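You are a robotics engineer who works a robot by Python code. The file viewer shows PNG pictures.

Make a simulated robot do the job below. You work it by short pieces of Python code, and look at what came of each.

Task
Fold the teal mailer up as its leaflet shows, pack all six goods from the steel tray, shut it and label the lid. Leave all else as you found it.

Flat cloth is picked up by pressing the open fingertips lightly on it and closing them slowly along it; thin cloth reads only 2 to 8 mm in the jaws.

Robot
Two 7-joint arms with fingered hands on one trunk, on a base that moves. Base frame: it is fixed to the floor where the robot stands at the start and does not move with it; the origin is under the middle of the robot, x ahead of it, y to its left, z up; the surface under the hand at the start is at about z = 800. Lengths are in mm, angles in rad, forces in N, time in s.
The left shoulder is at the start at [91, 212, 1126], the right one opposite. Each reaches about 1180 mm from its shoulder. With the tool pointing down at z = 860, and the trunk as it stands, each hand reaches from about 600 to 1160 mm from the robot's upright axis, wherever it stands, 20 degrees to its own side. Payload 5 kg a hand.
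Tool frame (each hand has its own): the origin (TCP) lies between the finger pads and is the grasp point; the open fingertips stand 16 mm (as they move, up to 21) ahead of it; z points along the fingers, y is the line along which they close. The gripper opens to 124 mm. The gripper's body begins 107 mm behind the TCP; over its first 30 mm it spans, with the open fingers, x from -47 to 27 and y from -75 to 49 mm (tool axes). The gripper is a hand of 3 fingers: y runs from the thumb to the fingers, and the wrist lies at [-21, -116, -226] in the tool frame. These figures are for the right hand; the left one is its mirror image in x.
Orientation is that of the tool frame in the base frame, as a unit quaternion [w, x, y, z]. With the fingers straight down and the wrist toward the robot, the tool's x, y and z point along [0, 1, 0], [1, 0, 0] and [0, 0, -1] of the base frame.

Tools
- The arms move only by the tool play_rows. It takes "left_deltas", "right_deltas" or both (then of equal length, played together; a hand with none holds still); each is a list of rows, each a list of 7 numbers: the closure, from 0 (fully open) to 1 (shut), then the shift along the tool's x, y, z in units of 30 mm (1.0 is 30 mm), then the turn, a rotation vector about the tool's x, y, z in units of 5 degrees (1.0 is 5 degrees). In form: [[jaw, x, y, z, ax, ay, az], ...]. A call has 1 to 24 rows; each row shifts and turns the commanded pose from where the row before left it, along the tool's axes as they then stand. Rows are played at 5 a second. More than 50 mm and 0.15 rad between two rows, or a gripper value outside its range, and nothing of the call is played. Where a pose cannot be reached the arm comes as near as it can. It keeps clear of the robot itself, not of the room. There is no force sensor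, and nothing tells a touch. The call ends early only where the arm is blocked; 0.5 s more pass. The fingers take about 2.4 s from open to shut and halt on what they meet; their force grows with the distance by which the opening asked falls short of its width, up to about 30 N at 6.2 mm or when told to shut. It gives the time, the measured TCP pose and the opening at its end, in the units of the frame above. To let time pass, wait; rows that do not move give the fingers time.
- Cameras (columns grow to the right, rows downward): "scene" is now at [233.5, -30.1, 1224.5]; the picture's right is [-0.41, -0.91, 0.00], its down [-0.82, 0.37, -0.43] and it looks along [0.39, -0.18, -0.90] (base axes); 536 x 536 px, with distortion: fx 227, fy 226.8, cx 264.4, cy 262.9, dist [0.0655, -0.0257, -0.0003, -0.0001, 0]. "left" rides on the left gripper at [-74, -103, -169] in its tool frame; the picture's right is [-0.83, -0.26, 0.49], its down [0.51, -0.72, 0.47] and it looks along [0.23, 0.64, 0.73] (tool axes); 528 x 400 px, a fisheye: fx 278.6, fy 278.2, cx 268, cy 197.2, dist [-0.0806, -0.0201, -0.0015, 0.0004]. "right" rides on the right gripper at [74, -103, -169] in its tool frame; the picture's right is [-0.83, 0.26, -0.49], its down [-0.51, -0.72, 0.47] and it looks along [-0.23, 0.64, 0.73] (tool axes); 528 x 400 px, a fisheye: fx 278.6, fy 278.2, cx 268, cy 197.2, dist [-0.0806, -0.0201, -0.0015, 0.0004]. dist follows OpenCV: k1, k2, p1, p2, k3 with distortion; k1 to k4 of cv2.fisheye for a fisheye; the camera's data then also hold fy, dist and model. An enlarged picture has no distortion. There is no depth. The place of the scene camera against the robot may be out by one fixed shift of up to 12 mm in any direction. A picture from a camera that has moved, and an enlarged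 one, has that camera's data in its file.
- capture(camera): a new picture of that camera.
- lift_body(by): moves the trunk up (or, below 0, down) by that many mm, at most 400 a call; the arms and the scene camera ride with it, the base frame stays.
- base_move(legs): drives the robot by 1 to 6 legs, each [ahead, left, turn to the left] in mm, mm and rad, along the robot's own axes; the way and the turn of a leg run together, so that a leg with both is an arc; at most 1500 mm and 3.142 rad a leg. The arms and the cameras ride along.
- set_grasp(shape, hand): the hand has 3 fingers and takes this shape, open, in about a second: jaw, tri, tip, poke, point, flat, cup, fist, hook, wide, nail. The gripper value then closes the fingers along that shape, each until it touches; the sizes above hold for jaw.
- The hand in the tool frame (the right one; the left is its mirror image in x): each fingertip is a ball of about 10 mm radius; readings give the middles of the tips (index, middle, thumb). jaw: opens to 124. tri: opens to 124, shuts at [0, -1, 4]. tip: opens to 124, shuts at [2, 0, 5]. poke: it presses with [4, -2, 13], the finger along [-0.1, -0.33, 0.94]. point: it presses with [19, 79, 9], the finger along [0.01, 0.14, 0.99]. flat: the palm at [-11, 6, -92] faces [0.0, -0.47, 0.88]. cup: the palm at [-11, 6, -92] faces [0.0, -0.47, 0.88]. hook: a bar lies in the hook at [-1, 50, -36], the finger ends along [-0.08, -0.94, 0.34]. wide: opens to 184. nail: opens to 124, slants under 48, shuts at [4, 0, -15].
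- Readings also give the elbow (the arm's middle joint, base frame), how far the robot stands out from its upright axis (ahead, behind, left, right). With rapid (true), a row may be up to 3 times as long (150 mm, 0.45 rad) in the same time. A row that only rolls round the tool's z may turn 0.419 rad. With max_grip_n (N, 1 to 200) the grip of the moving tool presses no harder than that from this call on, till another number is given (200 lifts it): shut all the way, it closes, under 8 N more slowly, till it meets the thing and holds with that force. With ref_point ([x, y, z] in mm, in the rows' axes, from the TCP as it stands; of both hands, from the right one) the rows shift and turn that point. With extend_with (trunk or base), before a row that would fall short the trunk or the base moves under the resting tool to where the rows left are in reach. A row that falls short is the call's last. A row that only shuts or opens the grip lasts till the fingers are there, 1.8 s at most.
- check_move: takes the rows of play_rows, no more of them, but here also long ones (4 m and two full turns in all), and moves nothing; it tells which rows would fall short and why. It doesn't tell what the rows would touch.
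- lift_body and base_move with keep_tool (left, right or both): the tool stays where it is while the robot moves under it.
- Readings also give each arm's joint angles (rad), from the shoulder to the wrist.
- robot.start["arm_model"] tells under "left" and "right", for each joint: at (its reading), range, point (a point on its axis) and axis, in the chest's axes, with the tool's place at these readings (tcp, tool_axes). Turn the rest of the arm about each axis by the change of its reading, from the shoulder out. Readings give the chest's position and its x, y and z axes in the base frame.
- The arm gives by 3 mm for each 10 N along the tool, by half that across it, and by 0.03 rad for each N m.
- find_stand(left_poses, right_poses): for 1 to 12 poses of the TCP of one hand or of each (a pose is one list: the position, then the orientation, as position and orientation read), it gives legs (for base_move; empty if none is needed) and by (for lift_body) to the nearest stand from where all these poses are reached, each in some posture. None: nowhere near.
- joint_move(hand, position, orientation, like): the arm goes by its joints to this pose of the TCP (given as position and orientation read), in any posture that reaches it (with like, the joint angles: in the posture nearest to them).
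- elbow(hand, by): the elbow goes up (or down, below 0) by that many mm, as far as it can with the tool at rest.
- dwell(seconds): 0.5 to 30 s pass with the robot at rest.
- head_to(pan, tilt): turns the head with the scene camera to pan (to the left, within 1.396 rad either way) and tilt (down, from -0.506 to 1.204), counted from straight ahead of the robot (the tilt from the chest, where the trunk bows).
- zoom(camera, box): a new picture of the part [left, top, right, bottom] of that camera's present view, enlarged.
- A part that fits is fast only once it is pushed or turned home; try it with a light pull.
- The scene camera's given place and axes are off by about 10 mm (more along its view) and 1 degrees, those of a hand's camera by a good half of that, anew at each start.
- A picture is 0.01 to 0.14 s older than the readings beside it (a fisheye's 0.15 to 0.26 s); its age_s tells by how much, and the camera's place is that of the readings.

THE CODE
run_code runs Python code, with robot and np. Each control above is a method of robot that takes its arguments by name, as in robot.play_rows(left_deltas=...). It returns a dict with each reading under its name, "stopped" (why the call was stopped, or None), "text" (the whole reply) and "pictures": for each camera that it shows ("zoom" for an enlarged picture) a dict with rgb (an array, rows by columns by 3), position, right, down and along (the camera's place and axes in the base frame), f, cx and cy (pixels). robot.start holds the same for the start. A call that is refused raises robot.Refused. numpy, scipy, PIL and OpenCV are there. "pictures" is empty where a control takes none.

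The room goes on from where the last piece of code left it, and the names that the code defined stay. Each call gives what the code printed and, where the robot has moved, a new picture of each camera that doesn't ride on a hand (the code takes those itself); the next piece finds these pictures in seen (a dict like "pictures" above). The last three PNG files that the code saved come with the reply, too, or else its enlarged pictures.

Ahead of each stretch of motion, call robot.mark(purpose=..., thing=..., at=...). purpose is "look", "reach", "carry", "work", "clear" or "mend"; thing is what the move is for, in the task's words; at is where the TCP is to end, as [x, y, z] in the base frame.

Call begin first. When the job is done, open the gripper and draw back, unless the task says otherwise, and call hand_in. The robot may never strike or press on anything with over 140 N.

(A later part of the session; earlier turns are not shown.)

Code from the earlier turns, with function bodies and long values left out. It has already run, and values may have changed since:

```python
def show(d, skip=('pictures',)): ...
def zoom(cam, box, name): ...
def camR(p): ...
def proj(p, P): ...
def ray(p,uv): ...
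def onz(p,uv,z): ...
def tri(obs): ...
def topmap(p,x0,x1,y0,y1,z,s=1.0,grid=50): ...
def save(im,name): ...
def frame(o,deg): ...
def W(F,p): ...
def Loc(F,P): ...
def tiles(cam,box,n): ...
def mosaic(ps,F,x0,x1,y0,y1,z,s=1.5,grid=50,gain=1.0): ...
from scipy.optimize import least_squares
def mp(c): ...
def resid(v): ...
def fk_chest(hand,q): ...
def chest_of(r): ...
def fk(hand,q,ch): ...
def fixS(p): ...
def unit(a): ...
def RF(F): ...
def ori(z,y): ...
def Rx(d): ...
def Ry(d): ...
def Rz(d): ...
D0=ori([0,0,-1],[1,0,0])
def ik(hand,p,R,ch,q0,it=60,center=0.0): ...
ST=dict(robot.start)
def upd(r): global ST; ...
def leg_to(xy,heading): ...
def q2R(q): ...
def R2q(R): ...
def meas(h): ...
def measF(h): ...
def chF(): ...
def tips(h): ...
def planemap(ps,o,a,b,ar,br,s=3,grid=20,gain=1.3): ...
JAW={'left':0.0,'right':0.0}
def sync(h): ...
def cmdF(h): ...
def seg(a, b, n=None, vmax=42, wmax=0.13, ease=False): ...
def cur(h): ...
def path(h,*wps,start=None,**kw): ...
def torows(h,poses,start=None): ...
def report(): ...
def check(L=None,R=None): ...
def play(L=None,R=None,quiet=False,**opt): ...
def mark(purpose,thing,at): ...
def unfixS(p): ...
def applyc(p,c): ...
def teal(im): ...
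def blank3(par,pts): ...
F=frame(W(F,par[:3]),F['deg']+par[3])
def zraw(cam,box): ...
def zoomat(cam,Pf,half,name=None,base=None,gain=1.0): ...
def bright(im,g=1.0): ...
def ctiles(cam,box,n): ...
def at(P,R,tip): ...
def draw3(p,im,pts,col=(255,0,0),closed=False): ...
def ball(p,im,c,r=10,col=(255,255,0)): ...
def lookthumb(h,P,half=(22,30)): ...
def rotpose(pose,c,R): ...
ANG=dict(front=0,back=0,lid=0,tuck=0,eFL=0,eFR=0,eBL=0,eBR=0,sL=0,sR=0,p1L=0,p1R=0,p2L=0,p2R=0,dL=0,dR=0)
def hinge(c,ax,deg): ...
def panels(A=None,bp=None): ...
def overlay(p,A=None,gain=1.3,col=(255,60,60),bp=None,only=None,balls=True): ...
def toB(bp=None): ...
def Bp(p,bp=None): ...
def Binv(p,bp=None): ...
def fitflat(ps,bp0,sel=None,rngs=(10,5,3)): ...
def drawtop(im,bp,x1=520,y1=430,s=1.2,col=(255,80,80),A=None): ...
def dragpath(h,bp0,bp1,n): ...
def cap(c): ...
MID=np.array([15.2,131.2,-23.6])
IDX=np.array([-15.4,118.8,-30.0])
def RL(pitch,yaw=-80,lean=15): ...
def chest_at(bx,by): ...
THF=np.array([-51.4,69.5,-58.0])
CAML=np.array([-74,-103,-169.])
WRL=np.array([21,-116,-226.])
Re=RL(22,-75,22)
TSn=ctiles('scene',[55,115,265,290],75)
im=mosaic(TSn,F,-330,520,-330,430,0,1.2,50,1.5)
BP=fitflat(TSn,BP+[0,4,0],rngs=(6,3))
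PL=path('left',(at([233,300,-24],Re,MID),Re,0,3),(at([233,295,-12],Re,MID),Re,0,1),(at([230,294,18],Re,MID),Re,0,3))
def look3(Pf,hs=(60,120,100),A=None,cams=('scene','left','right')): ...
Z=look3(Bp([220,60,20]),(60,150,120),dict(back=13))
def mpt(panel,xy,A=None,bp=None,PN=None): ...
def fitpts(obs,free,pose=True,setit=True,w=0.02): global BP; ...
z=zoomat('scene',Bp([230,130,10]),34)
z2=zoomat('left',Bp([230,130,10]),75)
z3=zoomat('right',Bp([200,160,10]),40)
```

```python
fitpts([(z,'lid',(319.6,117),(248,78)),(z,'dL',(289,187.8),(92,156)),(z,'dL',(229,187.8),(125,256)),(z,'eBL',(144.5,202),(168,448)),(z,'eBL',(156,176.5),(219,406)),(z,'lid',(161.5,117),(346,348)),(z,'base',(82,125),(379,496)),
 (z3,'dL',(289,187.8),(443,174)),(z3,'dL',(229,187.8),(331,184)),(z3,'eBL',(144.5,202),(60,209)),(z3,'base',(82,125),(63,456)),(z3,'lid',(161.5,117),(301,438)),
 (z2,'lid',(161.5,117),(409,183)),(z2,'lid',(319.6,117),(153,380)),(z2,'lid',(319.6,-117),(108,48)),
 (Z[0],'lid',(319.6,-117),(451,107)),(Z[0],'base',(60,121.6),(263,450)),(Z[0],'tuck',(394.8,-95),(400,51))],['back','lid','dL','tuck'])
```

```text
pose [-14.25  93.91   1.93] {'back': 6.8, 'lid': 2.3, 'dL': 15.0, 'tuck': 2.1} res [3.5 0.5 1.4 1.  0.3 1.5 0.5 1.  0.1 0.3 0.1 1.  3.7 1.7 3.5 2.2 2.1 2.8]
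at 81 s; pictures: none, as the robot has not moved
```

```python
def backpose(th,r,y,inc,rho,yaw=0,off=12):
    R=Rz(BP[2])@Ry(-rho)@Rz(-90+yaw)@Ry(inc-28)@D0
    t=np.radians(th); P=Bp([81+r*np.cos(t)+off*np.sin(t),y,r*np.sin(t)-off*np.cos(t)])
    return (at(P,R,MID),R,0)
print(Binv(tips('left')[1]))
wps=[backpose(15,163,178,38,22,12),backpose(24,160,150,24,22,8),backpose(33,158,112,12,24,3),backpose(42,156,96,8,28,0)]
for th in range(50,91,8): wps.append(backpose(th,156,96,8,28+(th-42)*0.4,0))
PL=path('left',*wps,vmax=30,wmax=0.12)
print(len(PL))
for p,R,j in PL: print(Binv(p+R@MID).round(),'idx',Binv(p+R@IDX).round(),'th',Binv(p+R@THF).round(),'| F cam',(p+R@CAML).round(),'palm',(p+R@[11,6,-92]).round(),'wr',(p+R@WRL).round())
check(PL)
```

```text
[251.62 190.8   15.09]
14
[246. 184.  24.] idx [213. 188.  21.] th [157. 219.  42.] | F cam [ 26. 442. 165.] palm [161. 383. 107.] wr [ 90. 462. 254.]
[242. 178.  31.] idx [208. 182.  26.] th [154. 218.  43.] | F cam [ 26. 456. 152.] palm [159. 386. 103.] wr [ 89. 481. 241.]
[238. 168.  39.] idx [206. 174.  34.] th [153. 213.  47.] | F cam [ 31. 463. 145.] palm [161. 383. 103.] wr [ 94. 490. 233.]
[235. 158.  46.] idx [203. 166.  40.] th [152. 208.  51.] | F cam [ 37. 469. 137.] palm [163. 381. 102.] wr [ 99. 499. 224.]
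[232. 150.  54.] idx [200. 158.  47.] th [151. 204.  54.] | F cam [ 43. 475. 128.] palm [165. 378. 101.] wr [106. 507. 214.]
[226. 130.  65.] idx [195. 141.  57.] th [150. 190.  58.] | F cam [ 55. 473. 116.] palm [169. 365. 101.] wr [118. 507. 201.]
[220. 112.  76.] idx [190. 124.  66.] th [149. 177.  62.] | F cam [ 69. 469. 103.] palm [174. 351. 100.] wr [132. 504. 188.]
[205.  96.  95.] idx [177. 110.  83.] th [141. 166.  74.] | F cam [ 73. 463. 104.] palm [169. 337. 112.] wr [133. 497. 191.]
[190.  96. 112.] idx [163. 110.  97.] th [128. 166.  87.] | F cam [ 58. 462. 114.] palm [153. 337. 128.] wr [113. 496. 205.]
[174.  96. 126.] idx [148. 110. 110.] th [113. 166.  98.] | F cam [ 42. 462. 122.] palm [136. 336. 141.] wr [ 91. 495. 216.]
[155.  96. 138.] idx [130. 110. 120.] th [ 96. 166. 106.] | F cam [ 24. 461. 128.] palm [117. 336. 152.] wr [ 68. 494. 225.]
[136.  96. 147.] idx [111. 110. 128.] th [ 78. 166. 112.] | F cam [  4. 461. 131.] palm [ 96. 335. 160.] wr [ 43. 494. 230.]
[115.  96. 153.] idx [ 91. 110. 133.] th [ 59. 166. 115.] | F cam [-15. 460. 132.] palm [ 74. 334. 165.] wr [ 18. 493. 233.]
[ 93.  96. 156.] idx [ 71. 110. 135.] th [ 40. 166. 115.] | F cam [-36. 459. 129.] palm [ 52. 333. 167.] wr [ -8. 492. 232.]
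left hand would fall short: row 5, 6, 7 (row 5: the arm is stretched; short by 9.0 mm and 0.07 rad; another posture of the arm reaches the last pose; with extend_with the robot looks for a place from which the rows are in reach)
left fingertips at the last pose, as now bent (base frame): [[676.0, 123.0, 937.0], [694.0, 104.0, 959.0], [660.0, 185.0, 918.0]]
at 81 s; pictures: scene
```

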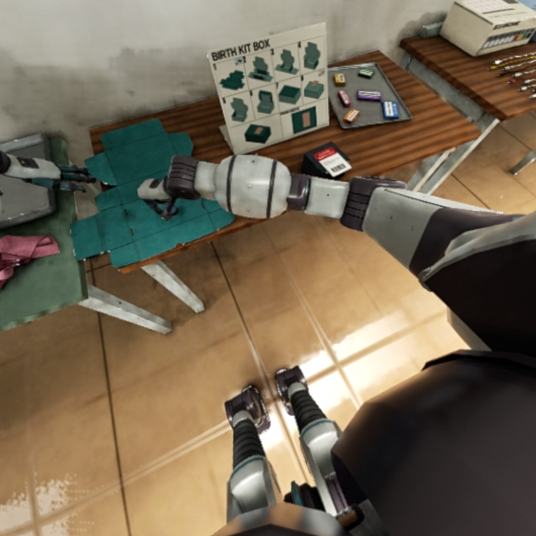

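```python
wps=[backpose(15,163,178,38,23,14),backpose(24,160,150,25,26,14),backpose(33,158,115,14,30,12),backpose(42,156,98,10,34,8)]
for th,yw in ((50,5),(58,2),(66,0),(74,-2),(82,-3),(90,-4)): wps.append(backpose(th,156,96,8,34+(th-42)*0.3,yw))
PL=path('left',*wps,vmax=30,wmax=0.12)
for p,R,j in PL[3:10]: print(Binv(p+R@MID).round(),'idx',Binv(p+R@IDX).round(),'th',Binv(p+R@THF).round(),'| F cam',(p+R@CAML).round(),'palm',(p+R@[11,6,-92]).round(),'wr',(p+R@WRL).round())
t=check(PL)
if t.startswith('every'):
    mark('work','fold the back wall of the teal mailer up',PL[-1][0])
    play(PL); ANG.update(back=95,lid=5,dL=0,tuck=0)
    Z=look3(Bp([60,60,120]),(75,190,190))
```

```text
[236. 159.  47.] idx [203. 163.  39.] th [149. 202.  45.] | F cam [ 17. 456. 123.] palm [151. 377.  97.] wr [ 72. 492. 213.]
[232. 150.  54.] idx [200. 155.  45.] th [147. 195.  47.] | F cam [ 17. 458. 110.] palm [150. 373.  94.] wr [ 70. 498. 199.]
[226. 132.  65.] idx [195. 138.  54.] th [144. 181.  50.] | F cam [ 22. 454.  95.] palm [150. 361.  93.] wr [ 73. 498. 184.]
[220. 115.  76.] idx [190. 122.  62.] th [142. 168.  52.] | F cam [ 29. 449.  78.] palm [151. 349.  91.] wr [ 77. 496. 167.]
[213. 106.  86.] idx [183. 114.  71.] th [138. 163.  59.] | F cam [ 33. 448.  79.] palm [149. 342.  98.] wr [ 80. 494. 169.]
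[205.  98.  95.] idx [177. 107.  79.] th [135. 157.  65.] | F cam [ 38. 447.  80.] palm [148. 336. 104.] wr [ 83. 491. 172.]
[190.  96. 112.] idx [164. 107.  94.] th [126. 160.  78.] | F cam [ 40. 453.  91.] palm [142. 335. 119.] wr [ 84. 494. 185.]
every row is in reach
left fingertips at the last pose, as now bent (base frame): [[677.0, 125.0, 937.0], [693.0, 105.0, 959.0], [665.0, 189.0, 920.0]]
TEXT: ["left joints allow a turn about the tool's z of: [1.571, -6.283]"]
t 85.3
left at [118.02 308.25 107.65] off [ 1.08 -2.2   1.49] rot off [ 0.15 -0.12 -0.32] w 0.1 q [ 0.96  0.48 -0.17  1.07  1.57 -1.31 -2.24] elb [-431.  436.  213.]
   tips [[54.4, 206.3, 136.2], [76.3, 190.4, 157.4], [24.5, 263.8, 118.6]]
right at [-44.8  100.24  14.65] off [1.97 0.97 5.15] rot off [ 0.29 -0.25  0.17] w 0.0 q [ 1.07  0.45 -1.15  1.64  0.55 -0.84  0.43] elb [-405. -376.  217.]
   tips [[-44.1, 106.5, 9.7], [-47.4, 80.9, 69.7], [-60.0, 98.9, 63.7]]
at 85 s; pictures: scene, a.png, b.png, c.png
```

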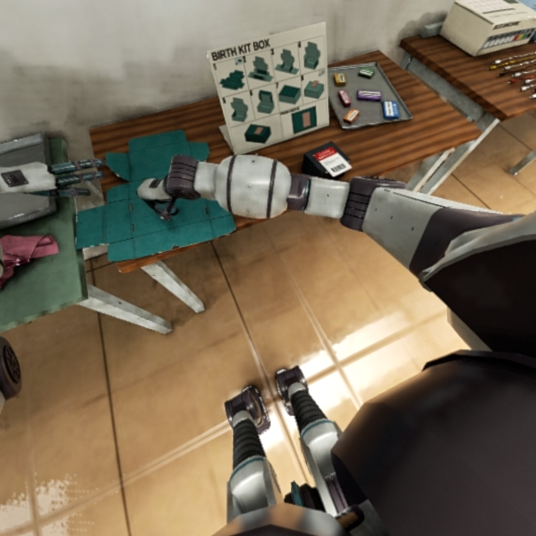

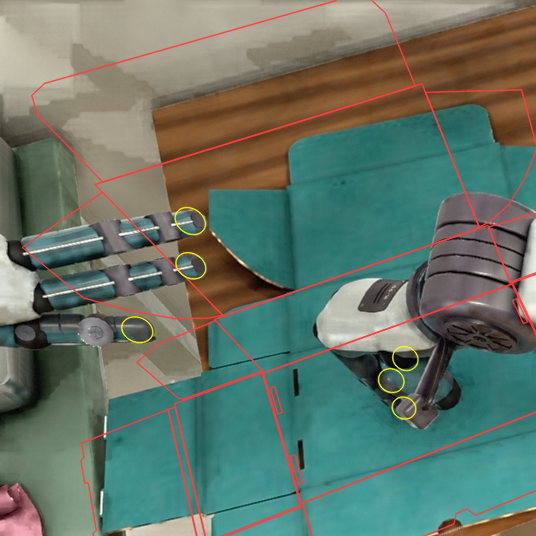

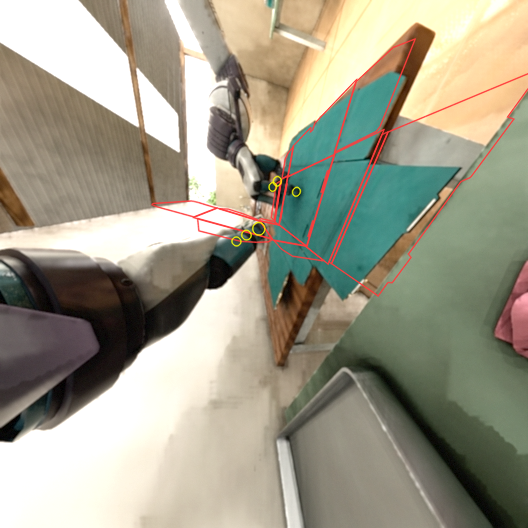

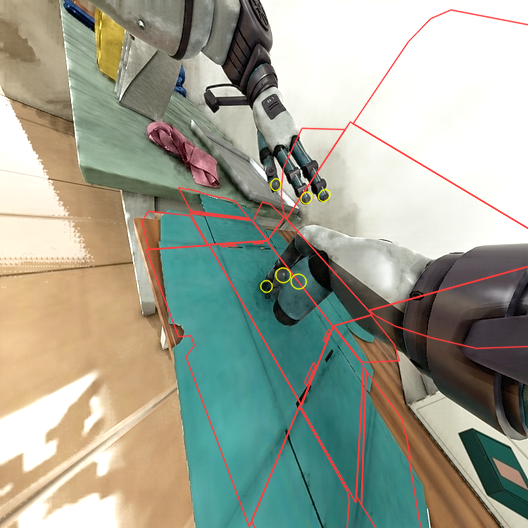

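```python
for k in ANG: ANG[k]=0
TSn=ctiles('scene',[55,115,265,290],75)
im=mosaic(TSn,F,-330,520,-330,430,0,1.2,50,1.5); save(im,'a.png')
z=zoomat('scene',[210,190,10],30); save(bright(z['rgb'],1.4),'b.png')
z2=zoomat('left',[210,190,10],45); save(bright(z2['rgb'],1.1),'c.png')
```

```text
at 85 s; pictures: a.png, b.png, c.png
```

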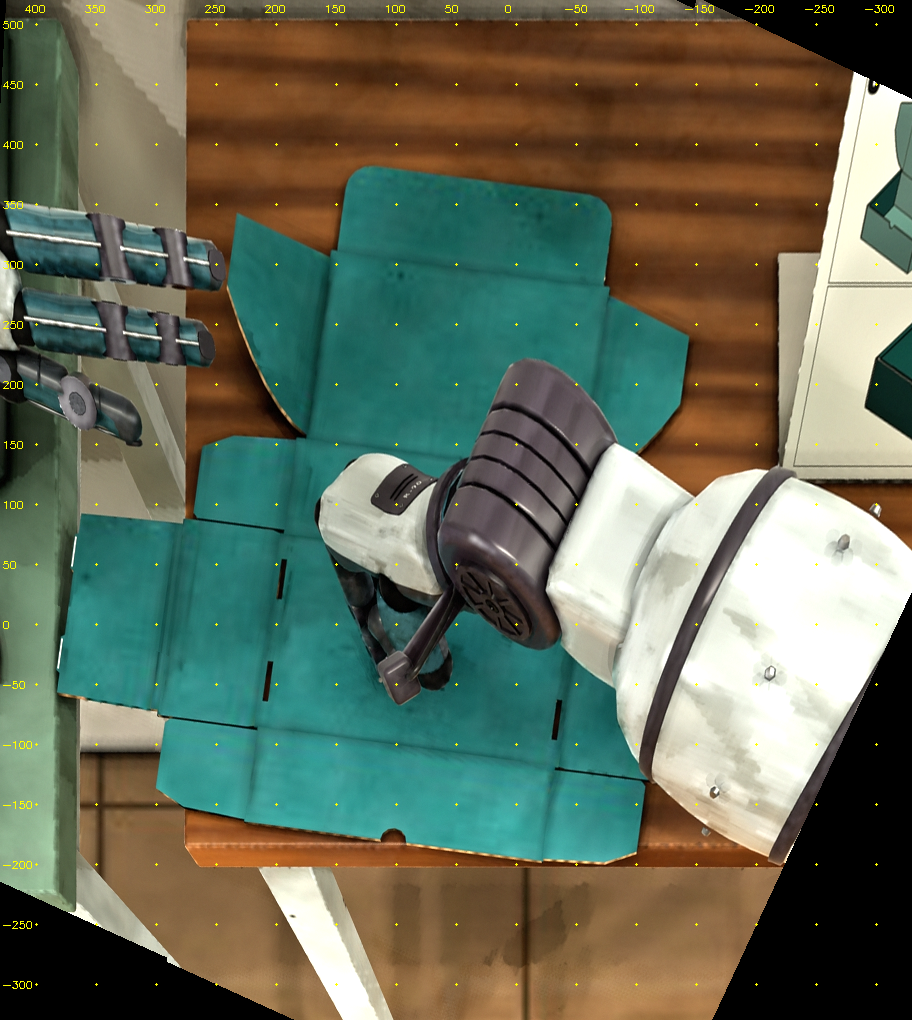

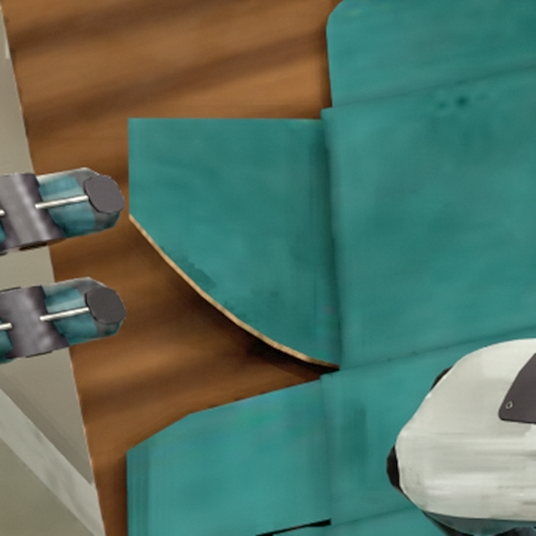

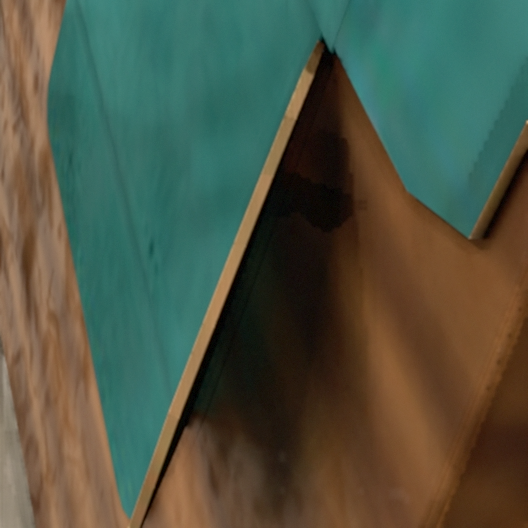

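```python
BP=fitflat(TSn,[-20,79,-7.7],rngs=(8,4,3))
fitpts([(z,'dL',(289,187.8),(129,118)),(z,'dL',(229,187.8),(130,215)),(z,'lid',(319.6,117),(322,109)),(z,'eBL',(144.5,202),(128,450)),(z2,'eBL',(144.5,202),(470,239)),(z2,'lid',(161.5,117),(322,42))],['dL','back','lid'],pose=False)
save(overlay(z),'a.png'); save(overlay(z2),'b.png')
print(ST['right_fingertips'],ST['left_fingertips'])
```

```text
fit [-20.39  80.66  -7.57] 133 0.672879581414623
pose [-20.39  80.66  -7.57] {'dL': 31.5, 'back': -0.7, 'lid': 0.8} res [0.9 0.7 0.9 0.4 1.7 1.6]
[[4.3, 3.6, 5.7], [-13.0, -4.3, -56.8], [8.8, -3.4, -50.5]] [[-15.4, 118.8, -30.0], [15.8, 131.6, -23.3], [-51.4, 69.5, -58.0]]
at 85 s; pictures: a.png, b.png
```

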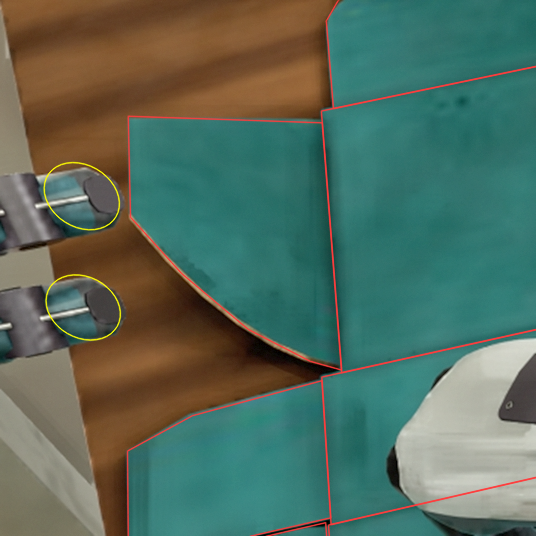

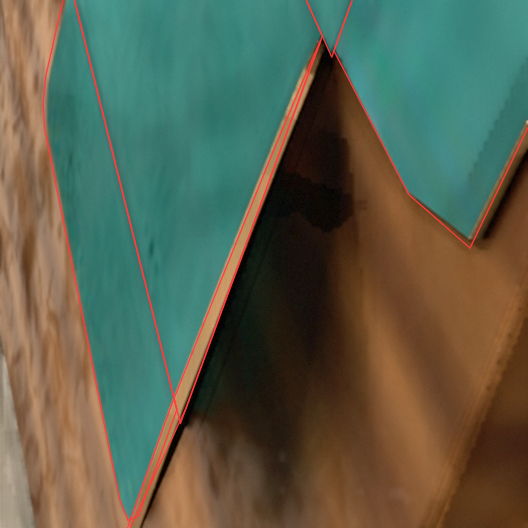

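```python
mark('mend','back wall and lid of the teal mailer',[190,350,108])
leg=leg_to(W(F,[-697,45,0]),np.radians(F['deg'])); print(leg)
pr0=measF('right')[0]
r=upd(robot.base_move(legs=[leg],keep_tool='right'))
print(Loc(F,ST['robot x, y, heading'][:2]+[0]),np.degrees(ST['robot x, y, heading'][2]),pr0,measF('right')[0])
sync('left'); report(); print(ST['right_fingertips'])
TSn=ctiles('scene',[45,95,275,290],80)
BP=fitflat(TSn,BP,rngs=(6,3))
im=mosaic(TSn,F,-330,520,-330,430,0,1.2,50,1.5); drawtop(im,BP); save(im,'a.png')
```

```text
[70.1367309593569, 32.745268027328706, -0.0011006903903870158]
[-695.31   46.99 -801.95] -16.32929716122846 [-44.8  100.24  14.65] [-45.27 100.42  14.65]
left at [187.65 341.55 108.25] off [0. 0. 0.] rot off [0. 0. 0.] w 0.1 q [ 0.96  0.48 -0.17  1.08  1.57 -1.31 -2.23] elb [-362.  470.  211.]
   tips [[124.1, 239.6, 136.8], [145.9, 223.7, 158.0], [94.2, 297.1, 119.2]]
right at [-45.27 100.42  14.65] off [1.51 1.14 5.15] rot off [ 0.29 -0.25  0.17] w 0.0 q [ 0.98  0.56 -1.14  1.84  0.47 -0.89  0.51] elb [-379. -393.  207.]
   tips [[-44.6, 106.7, 9.7], [-47.9, 81.1, 69.7], [-60.4, 99.1, 63.7]]
[[4.3, 3.6, 5.7], [-13.0, -4.3, -56.8], [8.8, -3.4, -50.5]]
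fit [-20.55  81.17  -7.61] 154 0.7667110262847283
at 88 s; pictures: scene, a.png
```

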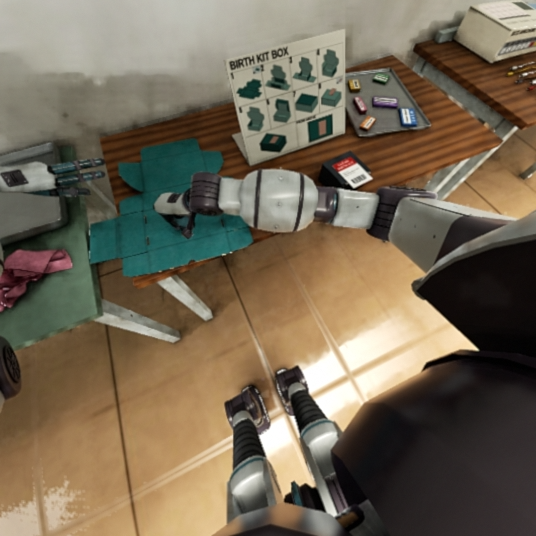

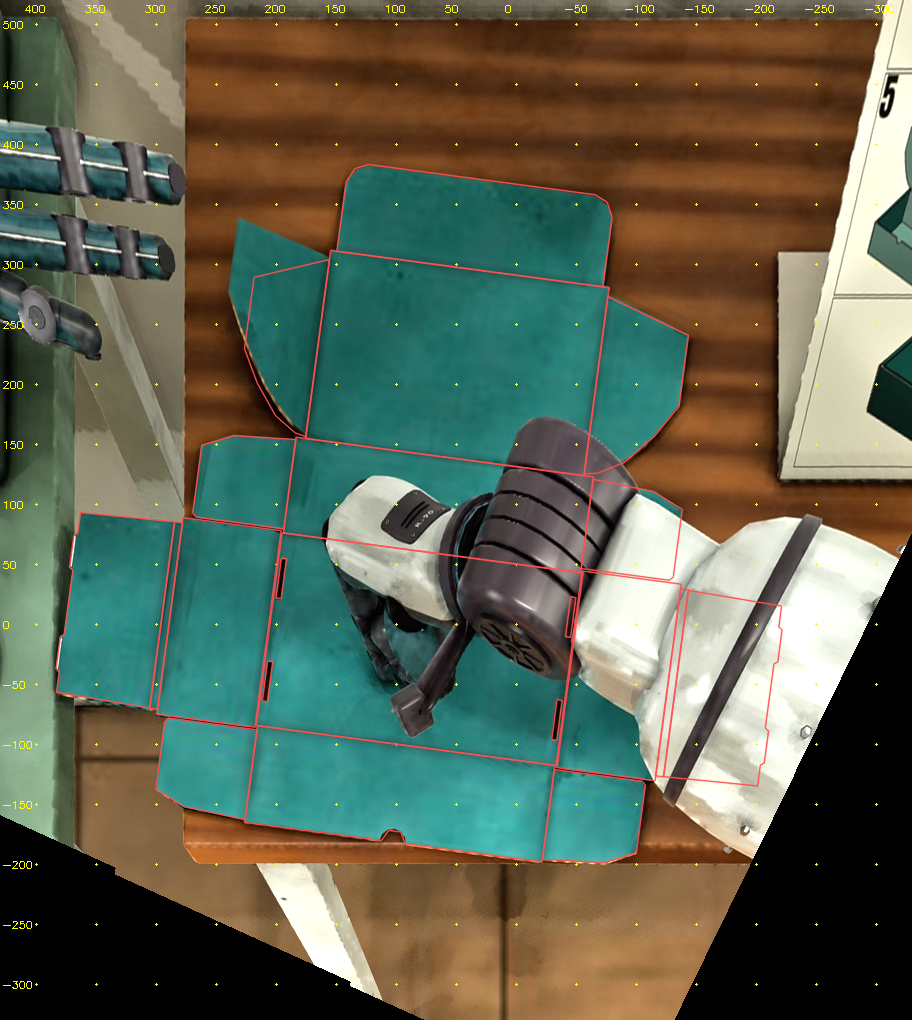

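```python
FD=np.array([0,0.88,0.47]); MIDc=MID+4*FD; IDXc=IDX+4*FD
def backpose(th,r,y,inc,rho,yaw,up=8.5):
    R=Rz(BP[2])@Ry(-rho)@Rz(-90+yaw)@Ry(inc-28)@D0
    t=np.radians(th); P=Bp([81+r*np.cos(t)-up*np.sin(t),y,r*np.sin(t)+up*np.cos(t)])
    return (at(P,R,IDXc),R,0)
def dump(PL):
    for p,R,j in PL: print('mid',Binv(p+R@MIDc).round(),'idx',Binv(p+R@IDXc).round(),'th',Binv(p+R@THF).round(),'| F cam',(p+R@CAML).round(),'heel',(p+R@[11,-70,-135]).round(),'wr',(p+R@WRL).round())
PL=path('left',backpose(0,132,205,28,14,27,55),backpose(0,137,190,26,9,27,14),backpose(0,150,156,23,8,27,8.5),vmax=30)
dump(PL)
pr=cmdF('right')[0]
PR=path('right',(pr+[0,0,-2.5],None,0,2))
t=check(PL,PR)
if t.startswith('every'):
    mark('reach','back wall and lid of the teal mailer',PL[-1][0])
    play(PL,PR); print(ST['right_fingertips'],ST['left_fingertips'])
    Z=look3(Bp([230,160,15]),(32,70,40))
```

```text
mid [161. 164. 147.] idx [135. 174. 128.] th [ 92. 228. 114.] | F cam [ 44. 491. 144.] heel [122. 450. 185.] wr [ 78. 518. 247.]
mid [176. 169. 135.] idx [148. 177. 118.] th [ 99. 228. 109.] | F cam [ 41. 485. 146.] heel [125. 449. 179.] wr [ 83. 514. 245.]
mid [191. 175. 122.] idx [161. 181. 108.] th [108. 228. 103.] | F cam [ 40. 479. 148.] heel [129. 449. 172.] wr [ 89. 511. 243.]
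mid [205. 182. 107.] idx [174. 186.  96.] th [118. 229.  96.] | F cam [ 41. 473. 150.] heel [134. 449. 166.] wr [ 96. 507. 241.]
mid [220. 190.  92.] idx [187. 191.  84.] th [128. 231.  88.] | F cam [ 45. 466. 152.] heel [140. 449. 159.] wr [105. 504. 238.]
mid [233. 198.  75.] idx [200. 198.  70.] th [140. 233.  80.] | F cam [ 51. 459. 153.] heel [147. 449. 151.] wr [116. 501. 234.]
mid [246. 208.  57.] idx [213. 205.  55.] th [151. 236.  70.] | F cam [ 58. 453. 154.] heel [155. 450. 143.] wr [128. 499. 229.]
mid [249. 200.  35.] idx [215. 197.  35.] th [155. 229.  52.] | F cam [ 64. 447. 138.] heel [160. 443. 123.] wr [136. 493. 209.]
mid [252. 193.  13.] idx [218. 190.  14.] th [158. 222.  33.] | F cam [ 70. 441. 121.] heel [166. 436. 103.] wr [145. 488. 189.]
mid [258. 175.  11.] idx [225. 173.  11.] th [164. 205.  29.] | F cam [ 75. 426. 113.] heel [171. 421.  95.] wr [150. 474. 180.]
mid [265. 158.   8.] idx [231. 156.   8.] th [171. 189.  25.] | F cam [ 80. 411. 106.] heel [176. 405.  88.] wr [155. 461. 172.]
every row is in reach
left fingertips at the last pose, as now bent (base frame): [[844.0, 78.0, 811.0], [876.0, 67.0, 811.0], [803.0, 129.0, 827.0]]
right fingertips at the last pose, as now bent (base frame): [[556.0, 57.0, 809.0], [545.0, 34.0, 868.0], [537.0, 54.0, 862.0]]
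TEXT: ["left joints allow a turn about the tool's z of: [0.0, -3.316]", "right joints allow a turn about the tool's z of: [2.269, -3.665]"]
t 90.4
left at [209.81 321.49 -35.45] off [ 0.13 -0.7  -0.02] rot off [0.36 0.14 0.22] w 0.1 q [ 1.22  0.32 -0.34  0.51  1.27 -1.2  -1.62] elb [-269.  393.  276.]
   tips [[228.3, 207.8, 9.0], [262.6, 205.6, 8.1], [174.4, 244.5, 25.0]]
right at [-44.79 102.33  13.85] off [1.98 3.05 6.85] rot off [ 0.34 -0.5  -0.  ] w 0.0 q [ 0.98  0.56 -1.14  1.84  0.47 -0.88  0.51] elb [-379. -394.  209.]
   tips [[-44.0, 108.6, 8.9], [-47.7, 83.0, 68.9], [-60.2, 101.0, 62.9]]
[[4.3, 3.6, 5.7], [-13.0, -4.3, -56.8], [8.8, -3.4, -50.5]] [[-15.4, 118.8, -30.0], [15.8, 131.6, -23.3], [-51.4, 69.5, -58.0]]
at 90 s; pictures: scene, a.png, b.png, c.png
```

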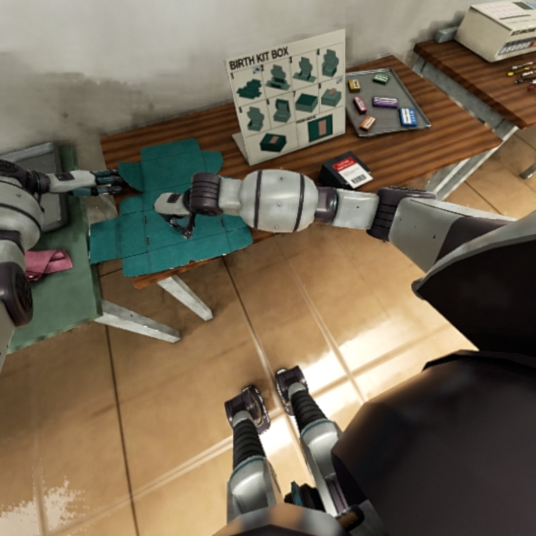

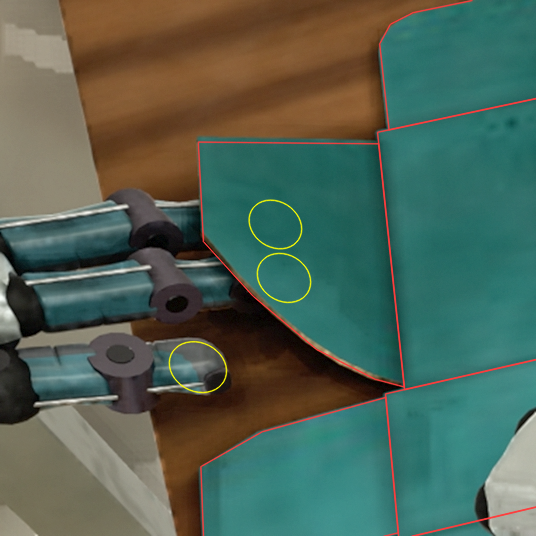

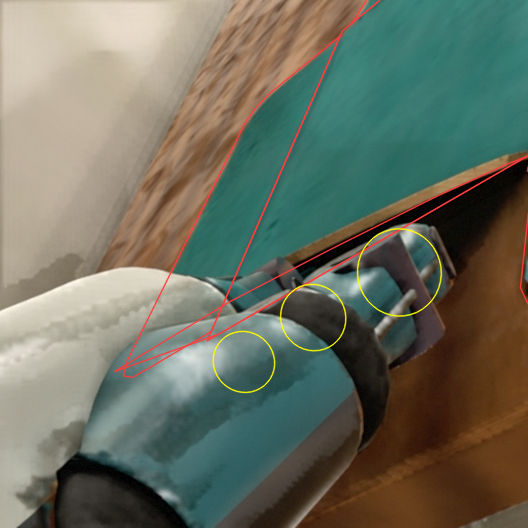

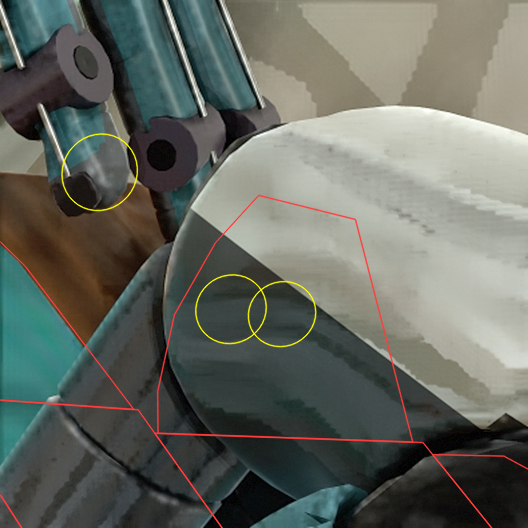

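```python
wps=[backpose(th,150-th*0.1,155-th*0.08,23-th*0.24,8+th*0.55,27-th*0.45) for th in (4,10,17,24,31,38,45)]
PL=path('left',*wps,vmax=30); dump(PL)
t=check(PL)
if t.startswith('every'):
    mark('work','fold the back wall of the teal mailer up',PL[-1][0])
    play(PL); ANG.update(back=40,lid=5,dL=38,tuck=0)
    Z=look3(Bp([170,90,90]),(65,150,150))
```

```text
mid [263. 156.  20.] idx [230. 155.  19.] th [170. 190.  33.] | F cam [ 81. 416. 106.] heel [177. 407.  93.] wr [155. 464. 175.]
mid [260. 154.  37.] idx [226. 154.  34.] th [168. 192.  44.] | F cam [ 84. 425. 108.] heel [180. 411. 101.] wr [156. 471. 180.]
mid [253. 151.  57.] idx [220. 154.  51.] th [164. 195.  56.] | F cam [ 87. 435. 110.] heel [182. 415. 110.] wr [155. 479. 186.]
mid [245. 149.  76.] idx [212. 153.  68.] th [158. 198.  68.] | F cam [ 89. 444. 112.] heel [183. 418. 120.] wr [155. 485. 193.]
mid [234. 146.  94.] idx [203. 153.  83.] th [151. 201.  79.] | F cam [ 92. 453. 115.] heel [182. 421. 131.] wr [153. 491. 200.]
mid [221. 144. 110.] idx [191. 152.  97.] th [143. 203.  89.] | F cam [ 94. 460. 119.] heel [181. 423. 141.] wr [151. 495. 208.]
mid [206. 141. 124.] idx [178. 151. 109.] th [134. 206.  98.] | F cam [ 95. 467. 124.] heel [178. 425. 152.] wr [149. 499. 216.]
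every row is in reach
left fingertips at the last pose, as now bent (base frame): [[795.0, 95.0, 910.0], [817.0, 75.0, 926.0], [777.0, 159.0, 899.0]]
TEXT: ["left joints allow a turn about the tool's z of: [1.047, -5.236]"]
t 93.0
left at [222.67 313.91  60.35] off [-2.18  0.7   0.94] rot off [ 0.04 -0.27  0.16] w 0.1 q [ 1.18  0.35 -0.2   0.66  1.47 -1.39 -2.17] elb [-286.  415.  268.]
   tips [[173.4, 212.2, 110.0], [200.8, 198.1, 125.3], [137.5, 267.7, 98.4]]
right at [-43.99 101.73  14.55] off [2.79 2.46 7.55] rot off [ 0.42 -0.64 -0.01] w 0.0 q [ 0.98  0.56 -1.14  1.84  0.47 -0.88  0.51] elb [-379. -394.  209.]
   tips [[-43.2, 108.0, 9.6], [-47.0, 82.3, 69.6], [-59.5, 100.3, 63.5]]
at 93 s; pictures: scene, a.png, b.png, c.png
```

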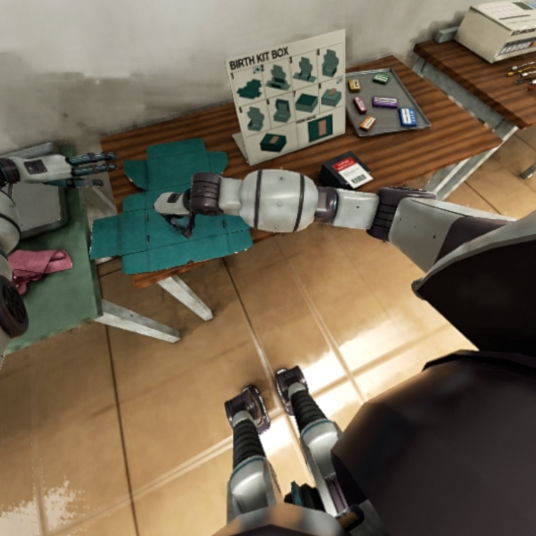

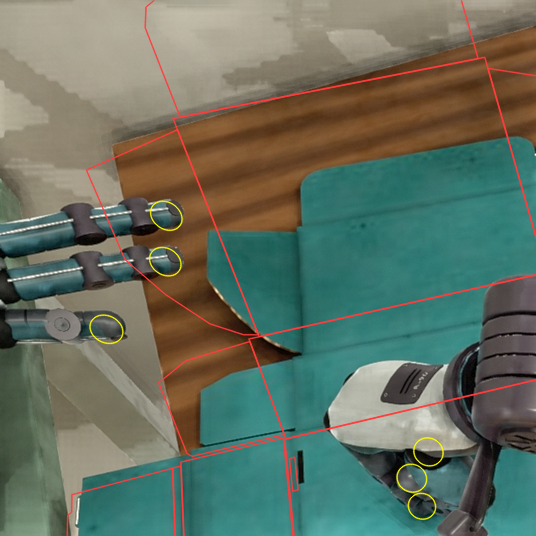

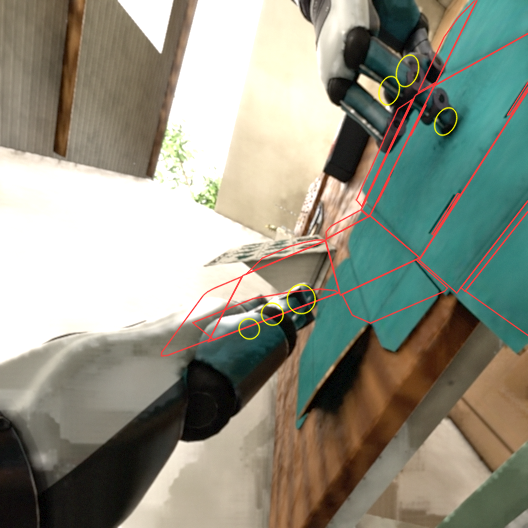

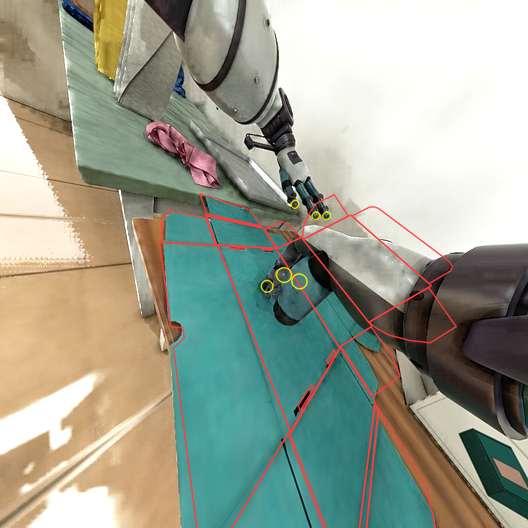

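```python
ANG.update(back=0,lid=0,dL=40)
TSn=ctiles('scene',[45,95,275,290],80)
BP=fitflat(TSn,BP+[0,-2,-2],rngs=(10,5,3))
z=zoomat('scene',Bp([230,160,15]),30); save(overlay(z),'a.png')
z2=zoomat('left',Bp([230,160,15]),60); save(overlay(z2),'b.png')
print(ST['right_fingertips'])
z3=zoomat('left',tips('right')[0],25); save(overlay(z3),'c.png')
```

```text
fit [-21.17  77.23 -10.58] 139 0.7659594376672869
[[4.3, 3.6, 5.7], [-13.0, -4.3, -56.8], [8.8, -3.4, -50.5]]
at 93 s; pictures: a.png, b.png, c.png
```

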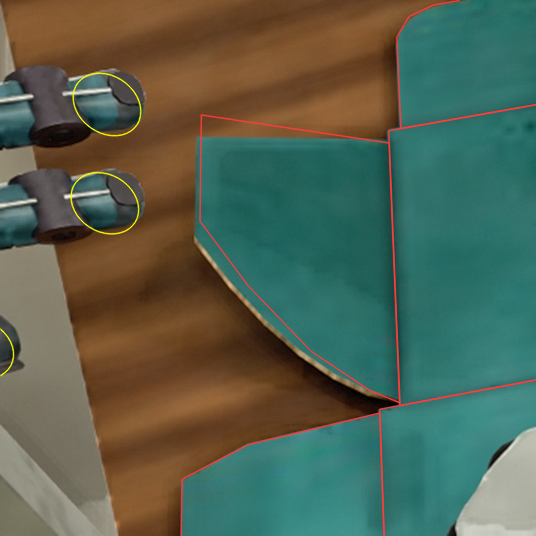

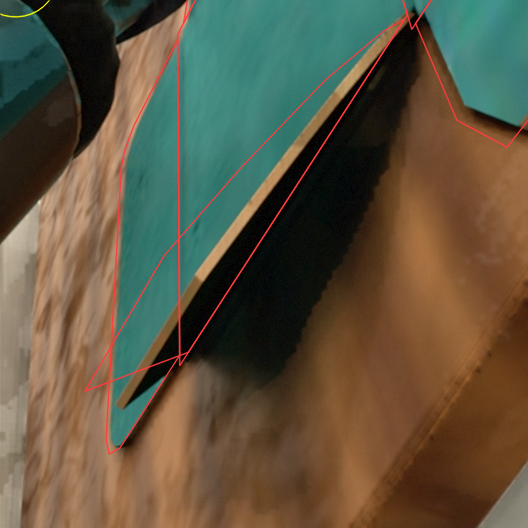

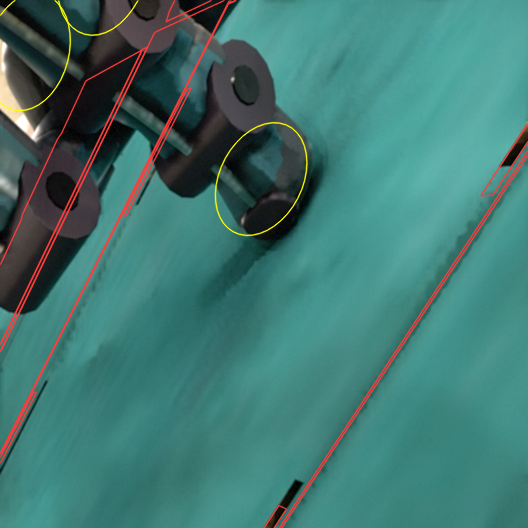

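```python
fitpts([(z,'dL',(289,187.8),(197,138)),(z,'dL',(229,187.8),(195,236)),(z,'lid',(319.6,117),(388,131)),(z,'eBL',(144.5,202),(182,479)),(z2,'eBL',(156,176.5),(465,104)),(z2,'dL',(289,187.8),(117,404)),(z2,'dL',(229,187.8),(196,275)),(z2,'lid',(161.5,117),(412,14))],['dL','back','lid','eBL'],pose=False)
print(Binv(tips('right')[0]))
zz=zoomat('left',Bp([110,100,0]),70); save(overlay(zz),'a.png')
```

```text
pose [-21.17  77.23 -10.58] {'dL': 32.1, 'back': -1.1, 'lid': 1.3, 'eBL': 0.9} res [1.2 2.1 0.5 0.2 4.3 3.1 1.2 0.7]
[-27.32  26.18   9.61]
at 93 s; pictures: a.png
```

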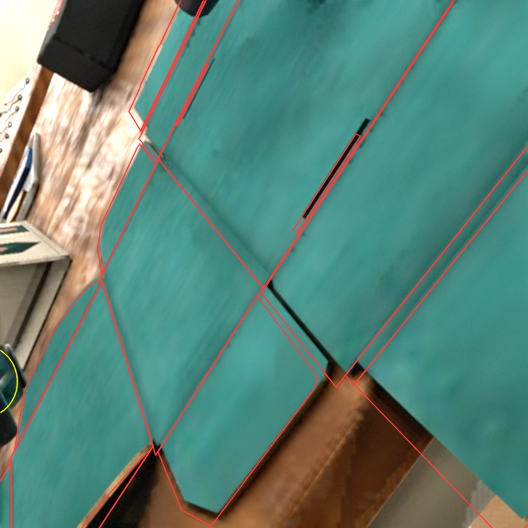

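```python
ANG.update(back=0,lid=0,eBL=0,dL=32)
JT=np.array([[9.4,70.4,4.2],[-15.4,72.2,5.2],[-0.7,-71.8,2.2]])
Rh=Rz(BP[2]+32)@Ry(1.2)@D0
hp=Bp([-72,-5,0])
print('tips in blank',Binv(hp+JT@Rh.T),hp+JT@Rh.T)
pr=cmdF('right')[0]
mark('mend','hold the base of the teal mailer down',hp+[0,0,10])
play(None,path('right',(pr+[0,0,14],None,0,1),(hp+[0,0,42],Rh,0,3)),quiet=True)
report()
r=upd(robot.set_grasp(shape='jaw',hand='right')); JAW['right']=0
print(ST['right_fingertips']); report()
```

```text
tips in blank [[ -17.37   40.22   -5.67]
 [  -2.72   20.13   -6.71]
 [-132.54  -43.66   -0.7 ]] [[ -30.86  119.96   -5.67]
 [ -20.14   97.52   -6.71]
 [-159.48   58.64   -0.7 ]]
TEXT: ["right joints allow a turn about the tool's z of: [1.047, -3.84]"]
left at [225.17 312.87  60.45] off [ 0.32 -0.33  1.04] rot off [ 0.04 -0.27  0.16] w 0.1 q [ 1.18  0.35 -0.2   0.66  1.47 -1.39 -2.17] elb [-284.  414.  269.]
   tips [[175.8, 211.1, 110.1], [203.2, 197.1, 125.4], [140.0, 266.7, 98.5]]
right at [-91.27  88.14  44.55] off [1.59 2.6  2.55] rot off [ 0.23 -0.5   0.08] w 0.0 q [ 0.95  0.49 -1.08  1.98  0.37 -1.36  0.8 ] elb [-376. -367.  192.]
   tips [[-91.1, 92.1, 40.1], [-89.9, 74.7, 101.4], [-97.1, 95.3, 95.1]]
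[[8.3, 70.8, 3.8], [-14.7, 63.7, 6.0], [0.4, -69.4, 2.5]]
left at [225.29 312.81  60.35] off [ 0.44 -0.4   0.94] rot off [ 0.04 -0.27  0.16] w 0.1 q [ 1.18  0.35 -0.2   0.66  1.47 -1.39 -2.17] elb [-284.  414.  269.]
   tips [[176.0, 211.1, 110.0], [203.4, 197.0, 125.3], [140.1, 266.6, 98.4]]
right at [-91.42  88.3   44.85] off [1.44 2.77 2.85] rot off [ 0.18 -0.35  0.16] w 114.0 q [ 0.95  0.49 -1.08  1.98  0.37 -1.36  0.8 ] elb [-377. -366.  192.]
   tips [[-28.7, 122.0, 40.1], [-26.9, 98.0, 37.9], [-156.1, 63.1, 43.3]]
at 95 s; pictures: scene
```

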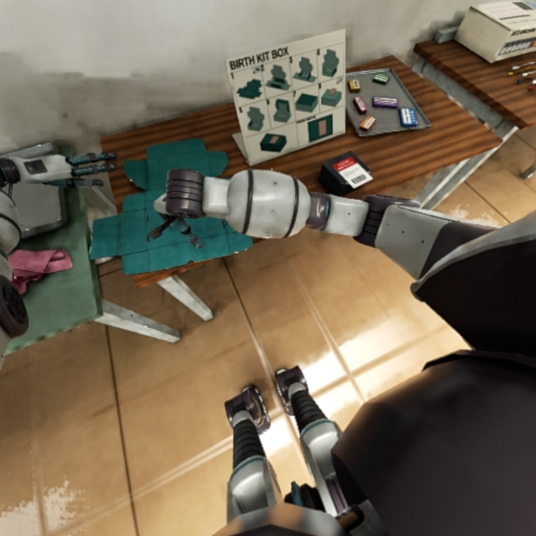

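```python
sync('right')
Rh=Rz(BP[2]+32)@Ry(-1.6)@D0
PR=path('right',(hp+[0,0,18],Rh,0,3),(hp+[0,0,8],Rh,0,2))
def bp2(x,y,z,inc,rho,yaw):
    R=Rz(BP[2])@Ry(-rho)@Rz(-90+yaw)@Ry(inc-28)@D0
    return (at(Bp([x,y,z]),R,IDXc),R,0)
PL=path('left',bp2(196,195,75,26,14,24),bp2(205,196,24,28,4,29),bp2(220,170,13.5,28,2,29),vmax=32)
dump(PL[-4:])
PL2=path('left',bp2(225,140,13.5,28,2,28),bp2(228,106,14,28,1,26),start=PL[-1],vmax=14); dump(PL2)
t=check(PL+PL2,PR)
```

```text
mid [230. 196.  77.] idx [196. 195.  75.] th [136. 230.  89.] | F cam [ 70. 448. 168.] heel [165. 434. 159.] wr [143. 488. 243.]
mid [234. 198.  49.] idx [201. 195.  50.] th [141. 227.  70.] | F cam [ 74. 439. 161.] heel [169. 429. 143.] wr [152. 480. 230.]
mid [238. 200.  20.] idx [205. 196.  24.] th [146. 225.  50.] | F cam [ 80. 429. 153.] heel [173. 424. 126.] wr [162. 472. 216.]
mid [253. 174.   8.] idx [220. 170.  13.] th [162. 199.  41.] | F cam [ 95. 400. 149.] heel [187. 395. 118.] wr [179. 443. 208.]
mid [255. 164.   8.] idx [222. 160.  14.] th [164. 189.  41.] | F cam [ 96. 391. 149.] heel [188. 386. 118.] wr [180. 433. 208.]
mid [256. 154.   8.] idx [223. 150.  14.] th [166. 179.  41.] | F cam [ 97. 381. 149.] heel [189. 376. 118.] wr [181. 423. 208.]
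mid [258. 143.   8.] idx [225. 140.  14.] th [167. 170.  41.] | F cam [ 98. 372. 149.] heel [190. 366. 118.] wr [182. 413. 208.]
mid [259. 132.   8.] idx [226. 129.  14.] th [169. 159.  42.] | F cam [100. 362. 150.] heel [191. 355. 119.] wr [185. 402. 209.]
mid [260. 120.   8.] idx [227. 117.  14.] th [170. 148.  42.] | F cam [102. 352. 151.] heel [193. 343. 119.] wr [188. 391. 210.]
mid [261. 108.   8.] idx [228. 106.  14.] th [172. 138.  43.] | F cam [104. 342. 152.] heel [195. 332. 120.] wr [191. 380. 211.]
every row is in reach
left fingertips at the last pose, as now bent (base frame): [[819.0, 16.0, 817.0], [850.0, 4.0, 812.0], [785.0, 67.0, 844.0]]
right fingertips at the last pose, as now bent (base frame): [[573.0, 64.0, 809.0], [574.0, 40.0, 808.0], [431.0, 43.0, 807.0]]
at 95 s; pictures: scene
```

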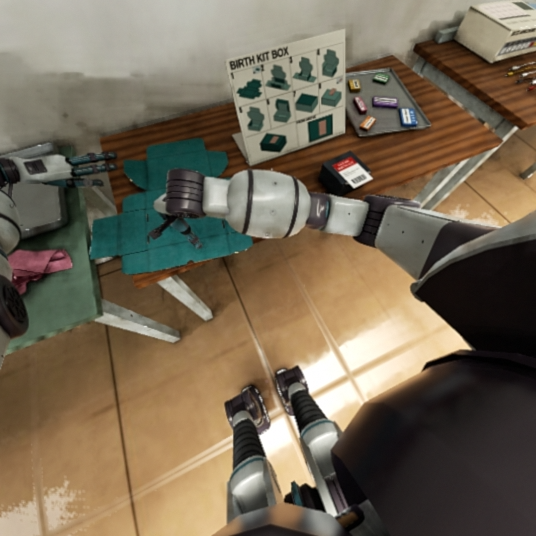

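```python
PL=path('left',bp2(194,197,72,24,14,24),bp2(203,200,24,23,4,30),bp2(217,172,12,21,2,30),vmax=32)
PL2=path('left',bp2(221,140,12,20,2,29),bp2(224,112,12,20,2,27),start=PL[-1],vmax=14)
PL3=path('left',bp2(222,102,27,21,2,25),start=PL2[-1],vmax=10); dump(PL[-2:]+PL2+PL3)
t=check(PL+PL2+PL3,PR)
if t.startswith('every'):
    mark('reach','back wall and lid of the teal mailer',PL2[-1][0])
    play(PL+PL2+PL3,PR); print(ST['right_fingertips'],ST['left_fingertips']); ANG.update(back=12,lid=3)
    Z=look3(Bp([220,110,25]),(45,90,90))
```

```text
mid [243. 190.  15.] idx [210. 186.  18.] th [150. 216.  39.] | F cam [ 79. 428. 125.] heel [173. 422. 100.] wr [159. 478. 185.]
mid [250. 176.   8.] idx [217. 172.  12.] th [157. 203.  33.] | F cam [ 85. 415. 118.] heel [178. 408.  92.] wr [166. 465. 176.]
mid [252. 165.   8.] idx [218. 161.  12.] th [158. 192.  33.] | F cam [ 85. 405. 117.] heel [178. 398.  91.] wr [166. 456. 174.]
mid [253. 154.   8.] idx [220. 151.  12.] th [160. 182.  32.] | F cam [ 85. 396. 116.] heel [179. 388.  90.] wr [167. 446. 173.]
mid [254. 143.   9.] idx [221. 140.  12.] th [161. 172.  32.] | F cam [ 86. 387. 114.] heel [179. 378.  88.] wr [167. 437. 171.]
mid [256. 129.   9.] idx [223. 126.  12.] th [163. 159.  32.] | F cam [ 88. 375. 114.] heel [182. 365.  88.] wr [171. 424. 171.]
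mid [257. 114.   9.] idx [224. 112.  12.] th [166. 146.  32.] | F cam [ 91. 363. 114.] heel [184. 351.  89.] wr [174. 410. 172.]
mid [256. 109.  16.] idx [223. 107.  20.] th [165. 142.  40.] | F cam [ 93. 360. 124.] heel [186. 346.  98.] wr [177. 405. 182.]
mid [255. 103.  23.] idx [222. 102.  27.] th [165. 138.  48.] | F cam [ 95. 356. 134.] heel [188. 341. 107.] wr [180. 399. 192.]
every row is in reach
left fingertips at the last pose, as now bent (base frame): [[812.0, 16.0, 830.0], [843.0, 2.0, 826.0], [778.0, 70.0, 850.0]]
right fingertips at the last pose, as now bent (base frame): [[573.0, 64.0, 809.0], [574.0, 40.0, 808.0], [431.0, 43.0, 807.0]]
TEXT: ["left joints allow a turn about the tool's z of: [0.0, -3.142]", "right joints allow a turn about the tool's z of: [1.745, -4.014]"]
t 98.8
left at [202.03 256.87 -18.55] off [-0.77  2.3  -1.51] rot off [0.48 0.25 0.59] w 119.2 q [ 1.27  0.24 -0.37  0.47  1.23 -1.29 -1.55] elb [-247.  361.  293.]
   tips [[216.0, 143.5, 25.0], [249.2, 137.4, 21.8], [166.4, 183.6, 46.3]]
right at [-91.95  85.12  14.25] off [ 0.92 -0.41  6.25] rot off [-0.05 -0.3  -0.57] w 115.5 q [ 0.9   0.51 -1.1   1.96  0.29 -1.28  0.83] elb [-396. -375.  183.]
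   tips [[-27.8, 119.9, 12.6], [-17.9, 97.0, 11.3], [-158.9, 60.4, 9.8]]
[[9.7, 72.2, 4.0], [-15.3, 73.3, 5.4], [0.8, -71.5, 2.1]] [[-14.6, 117.8, -29.2], [15.8, 131.6, -23.3], [-51.4, 69.5, -58.0]]
at 103 s; pictures: scene, a.png, b.png, c.png
```

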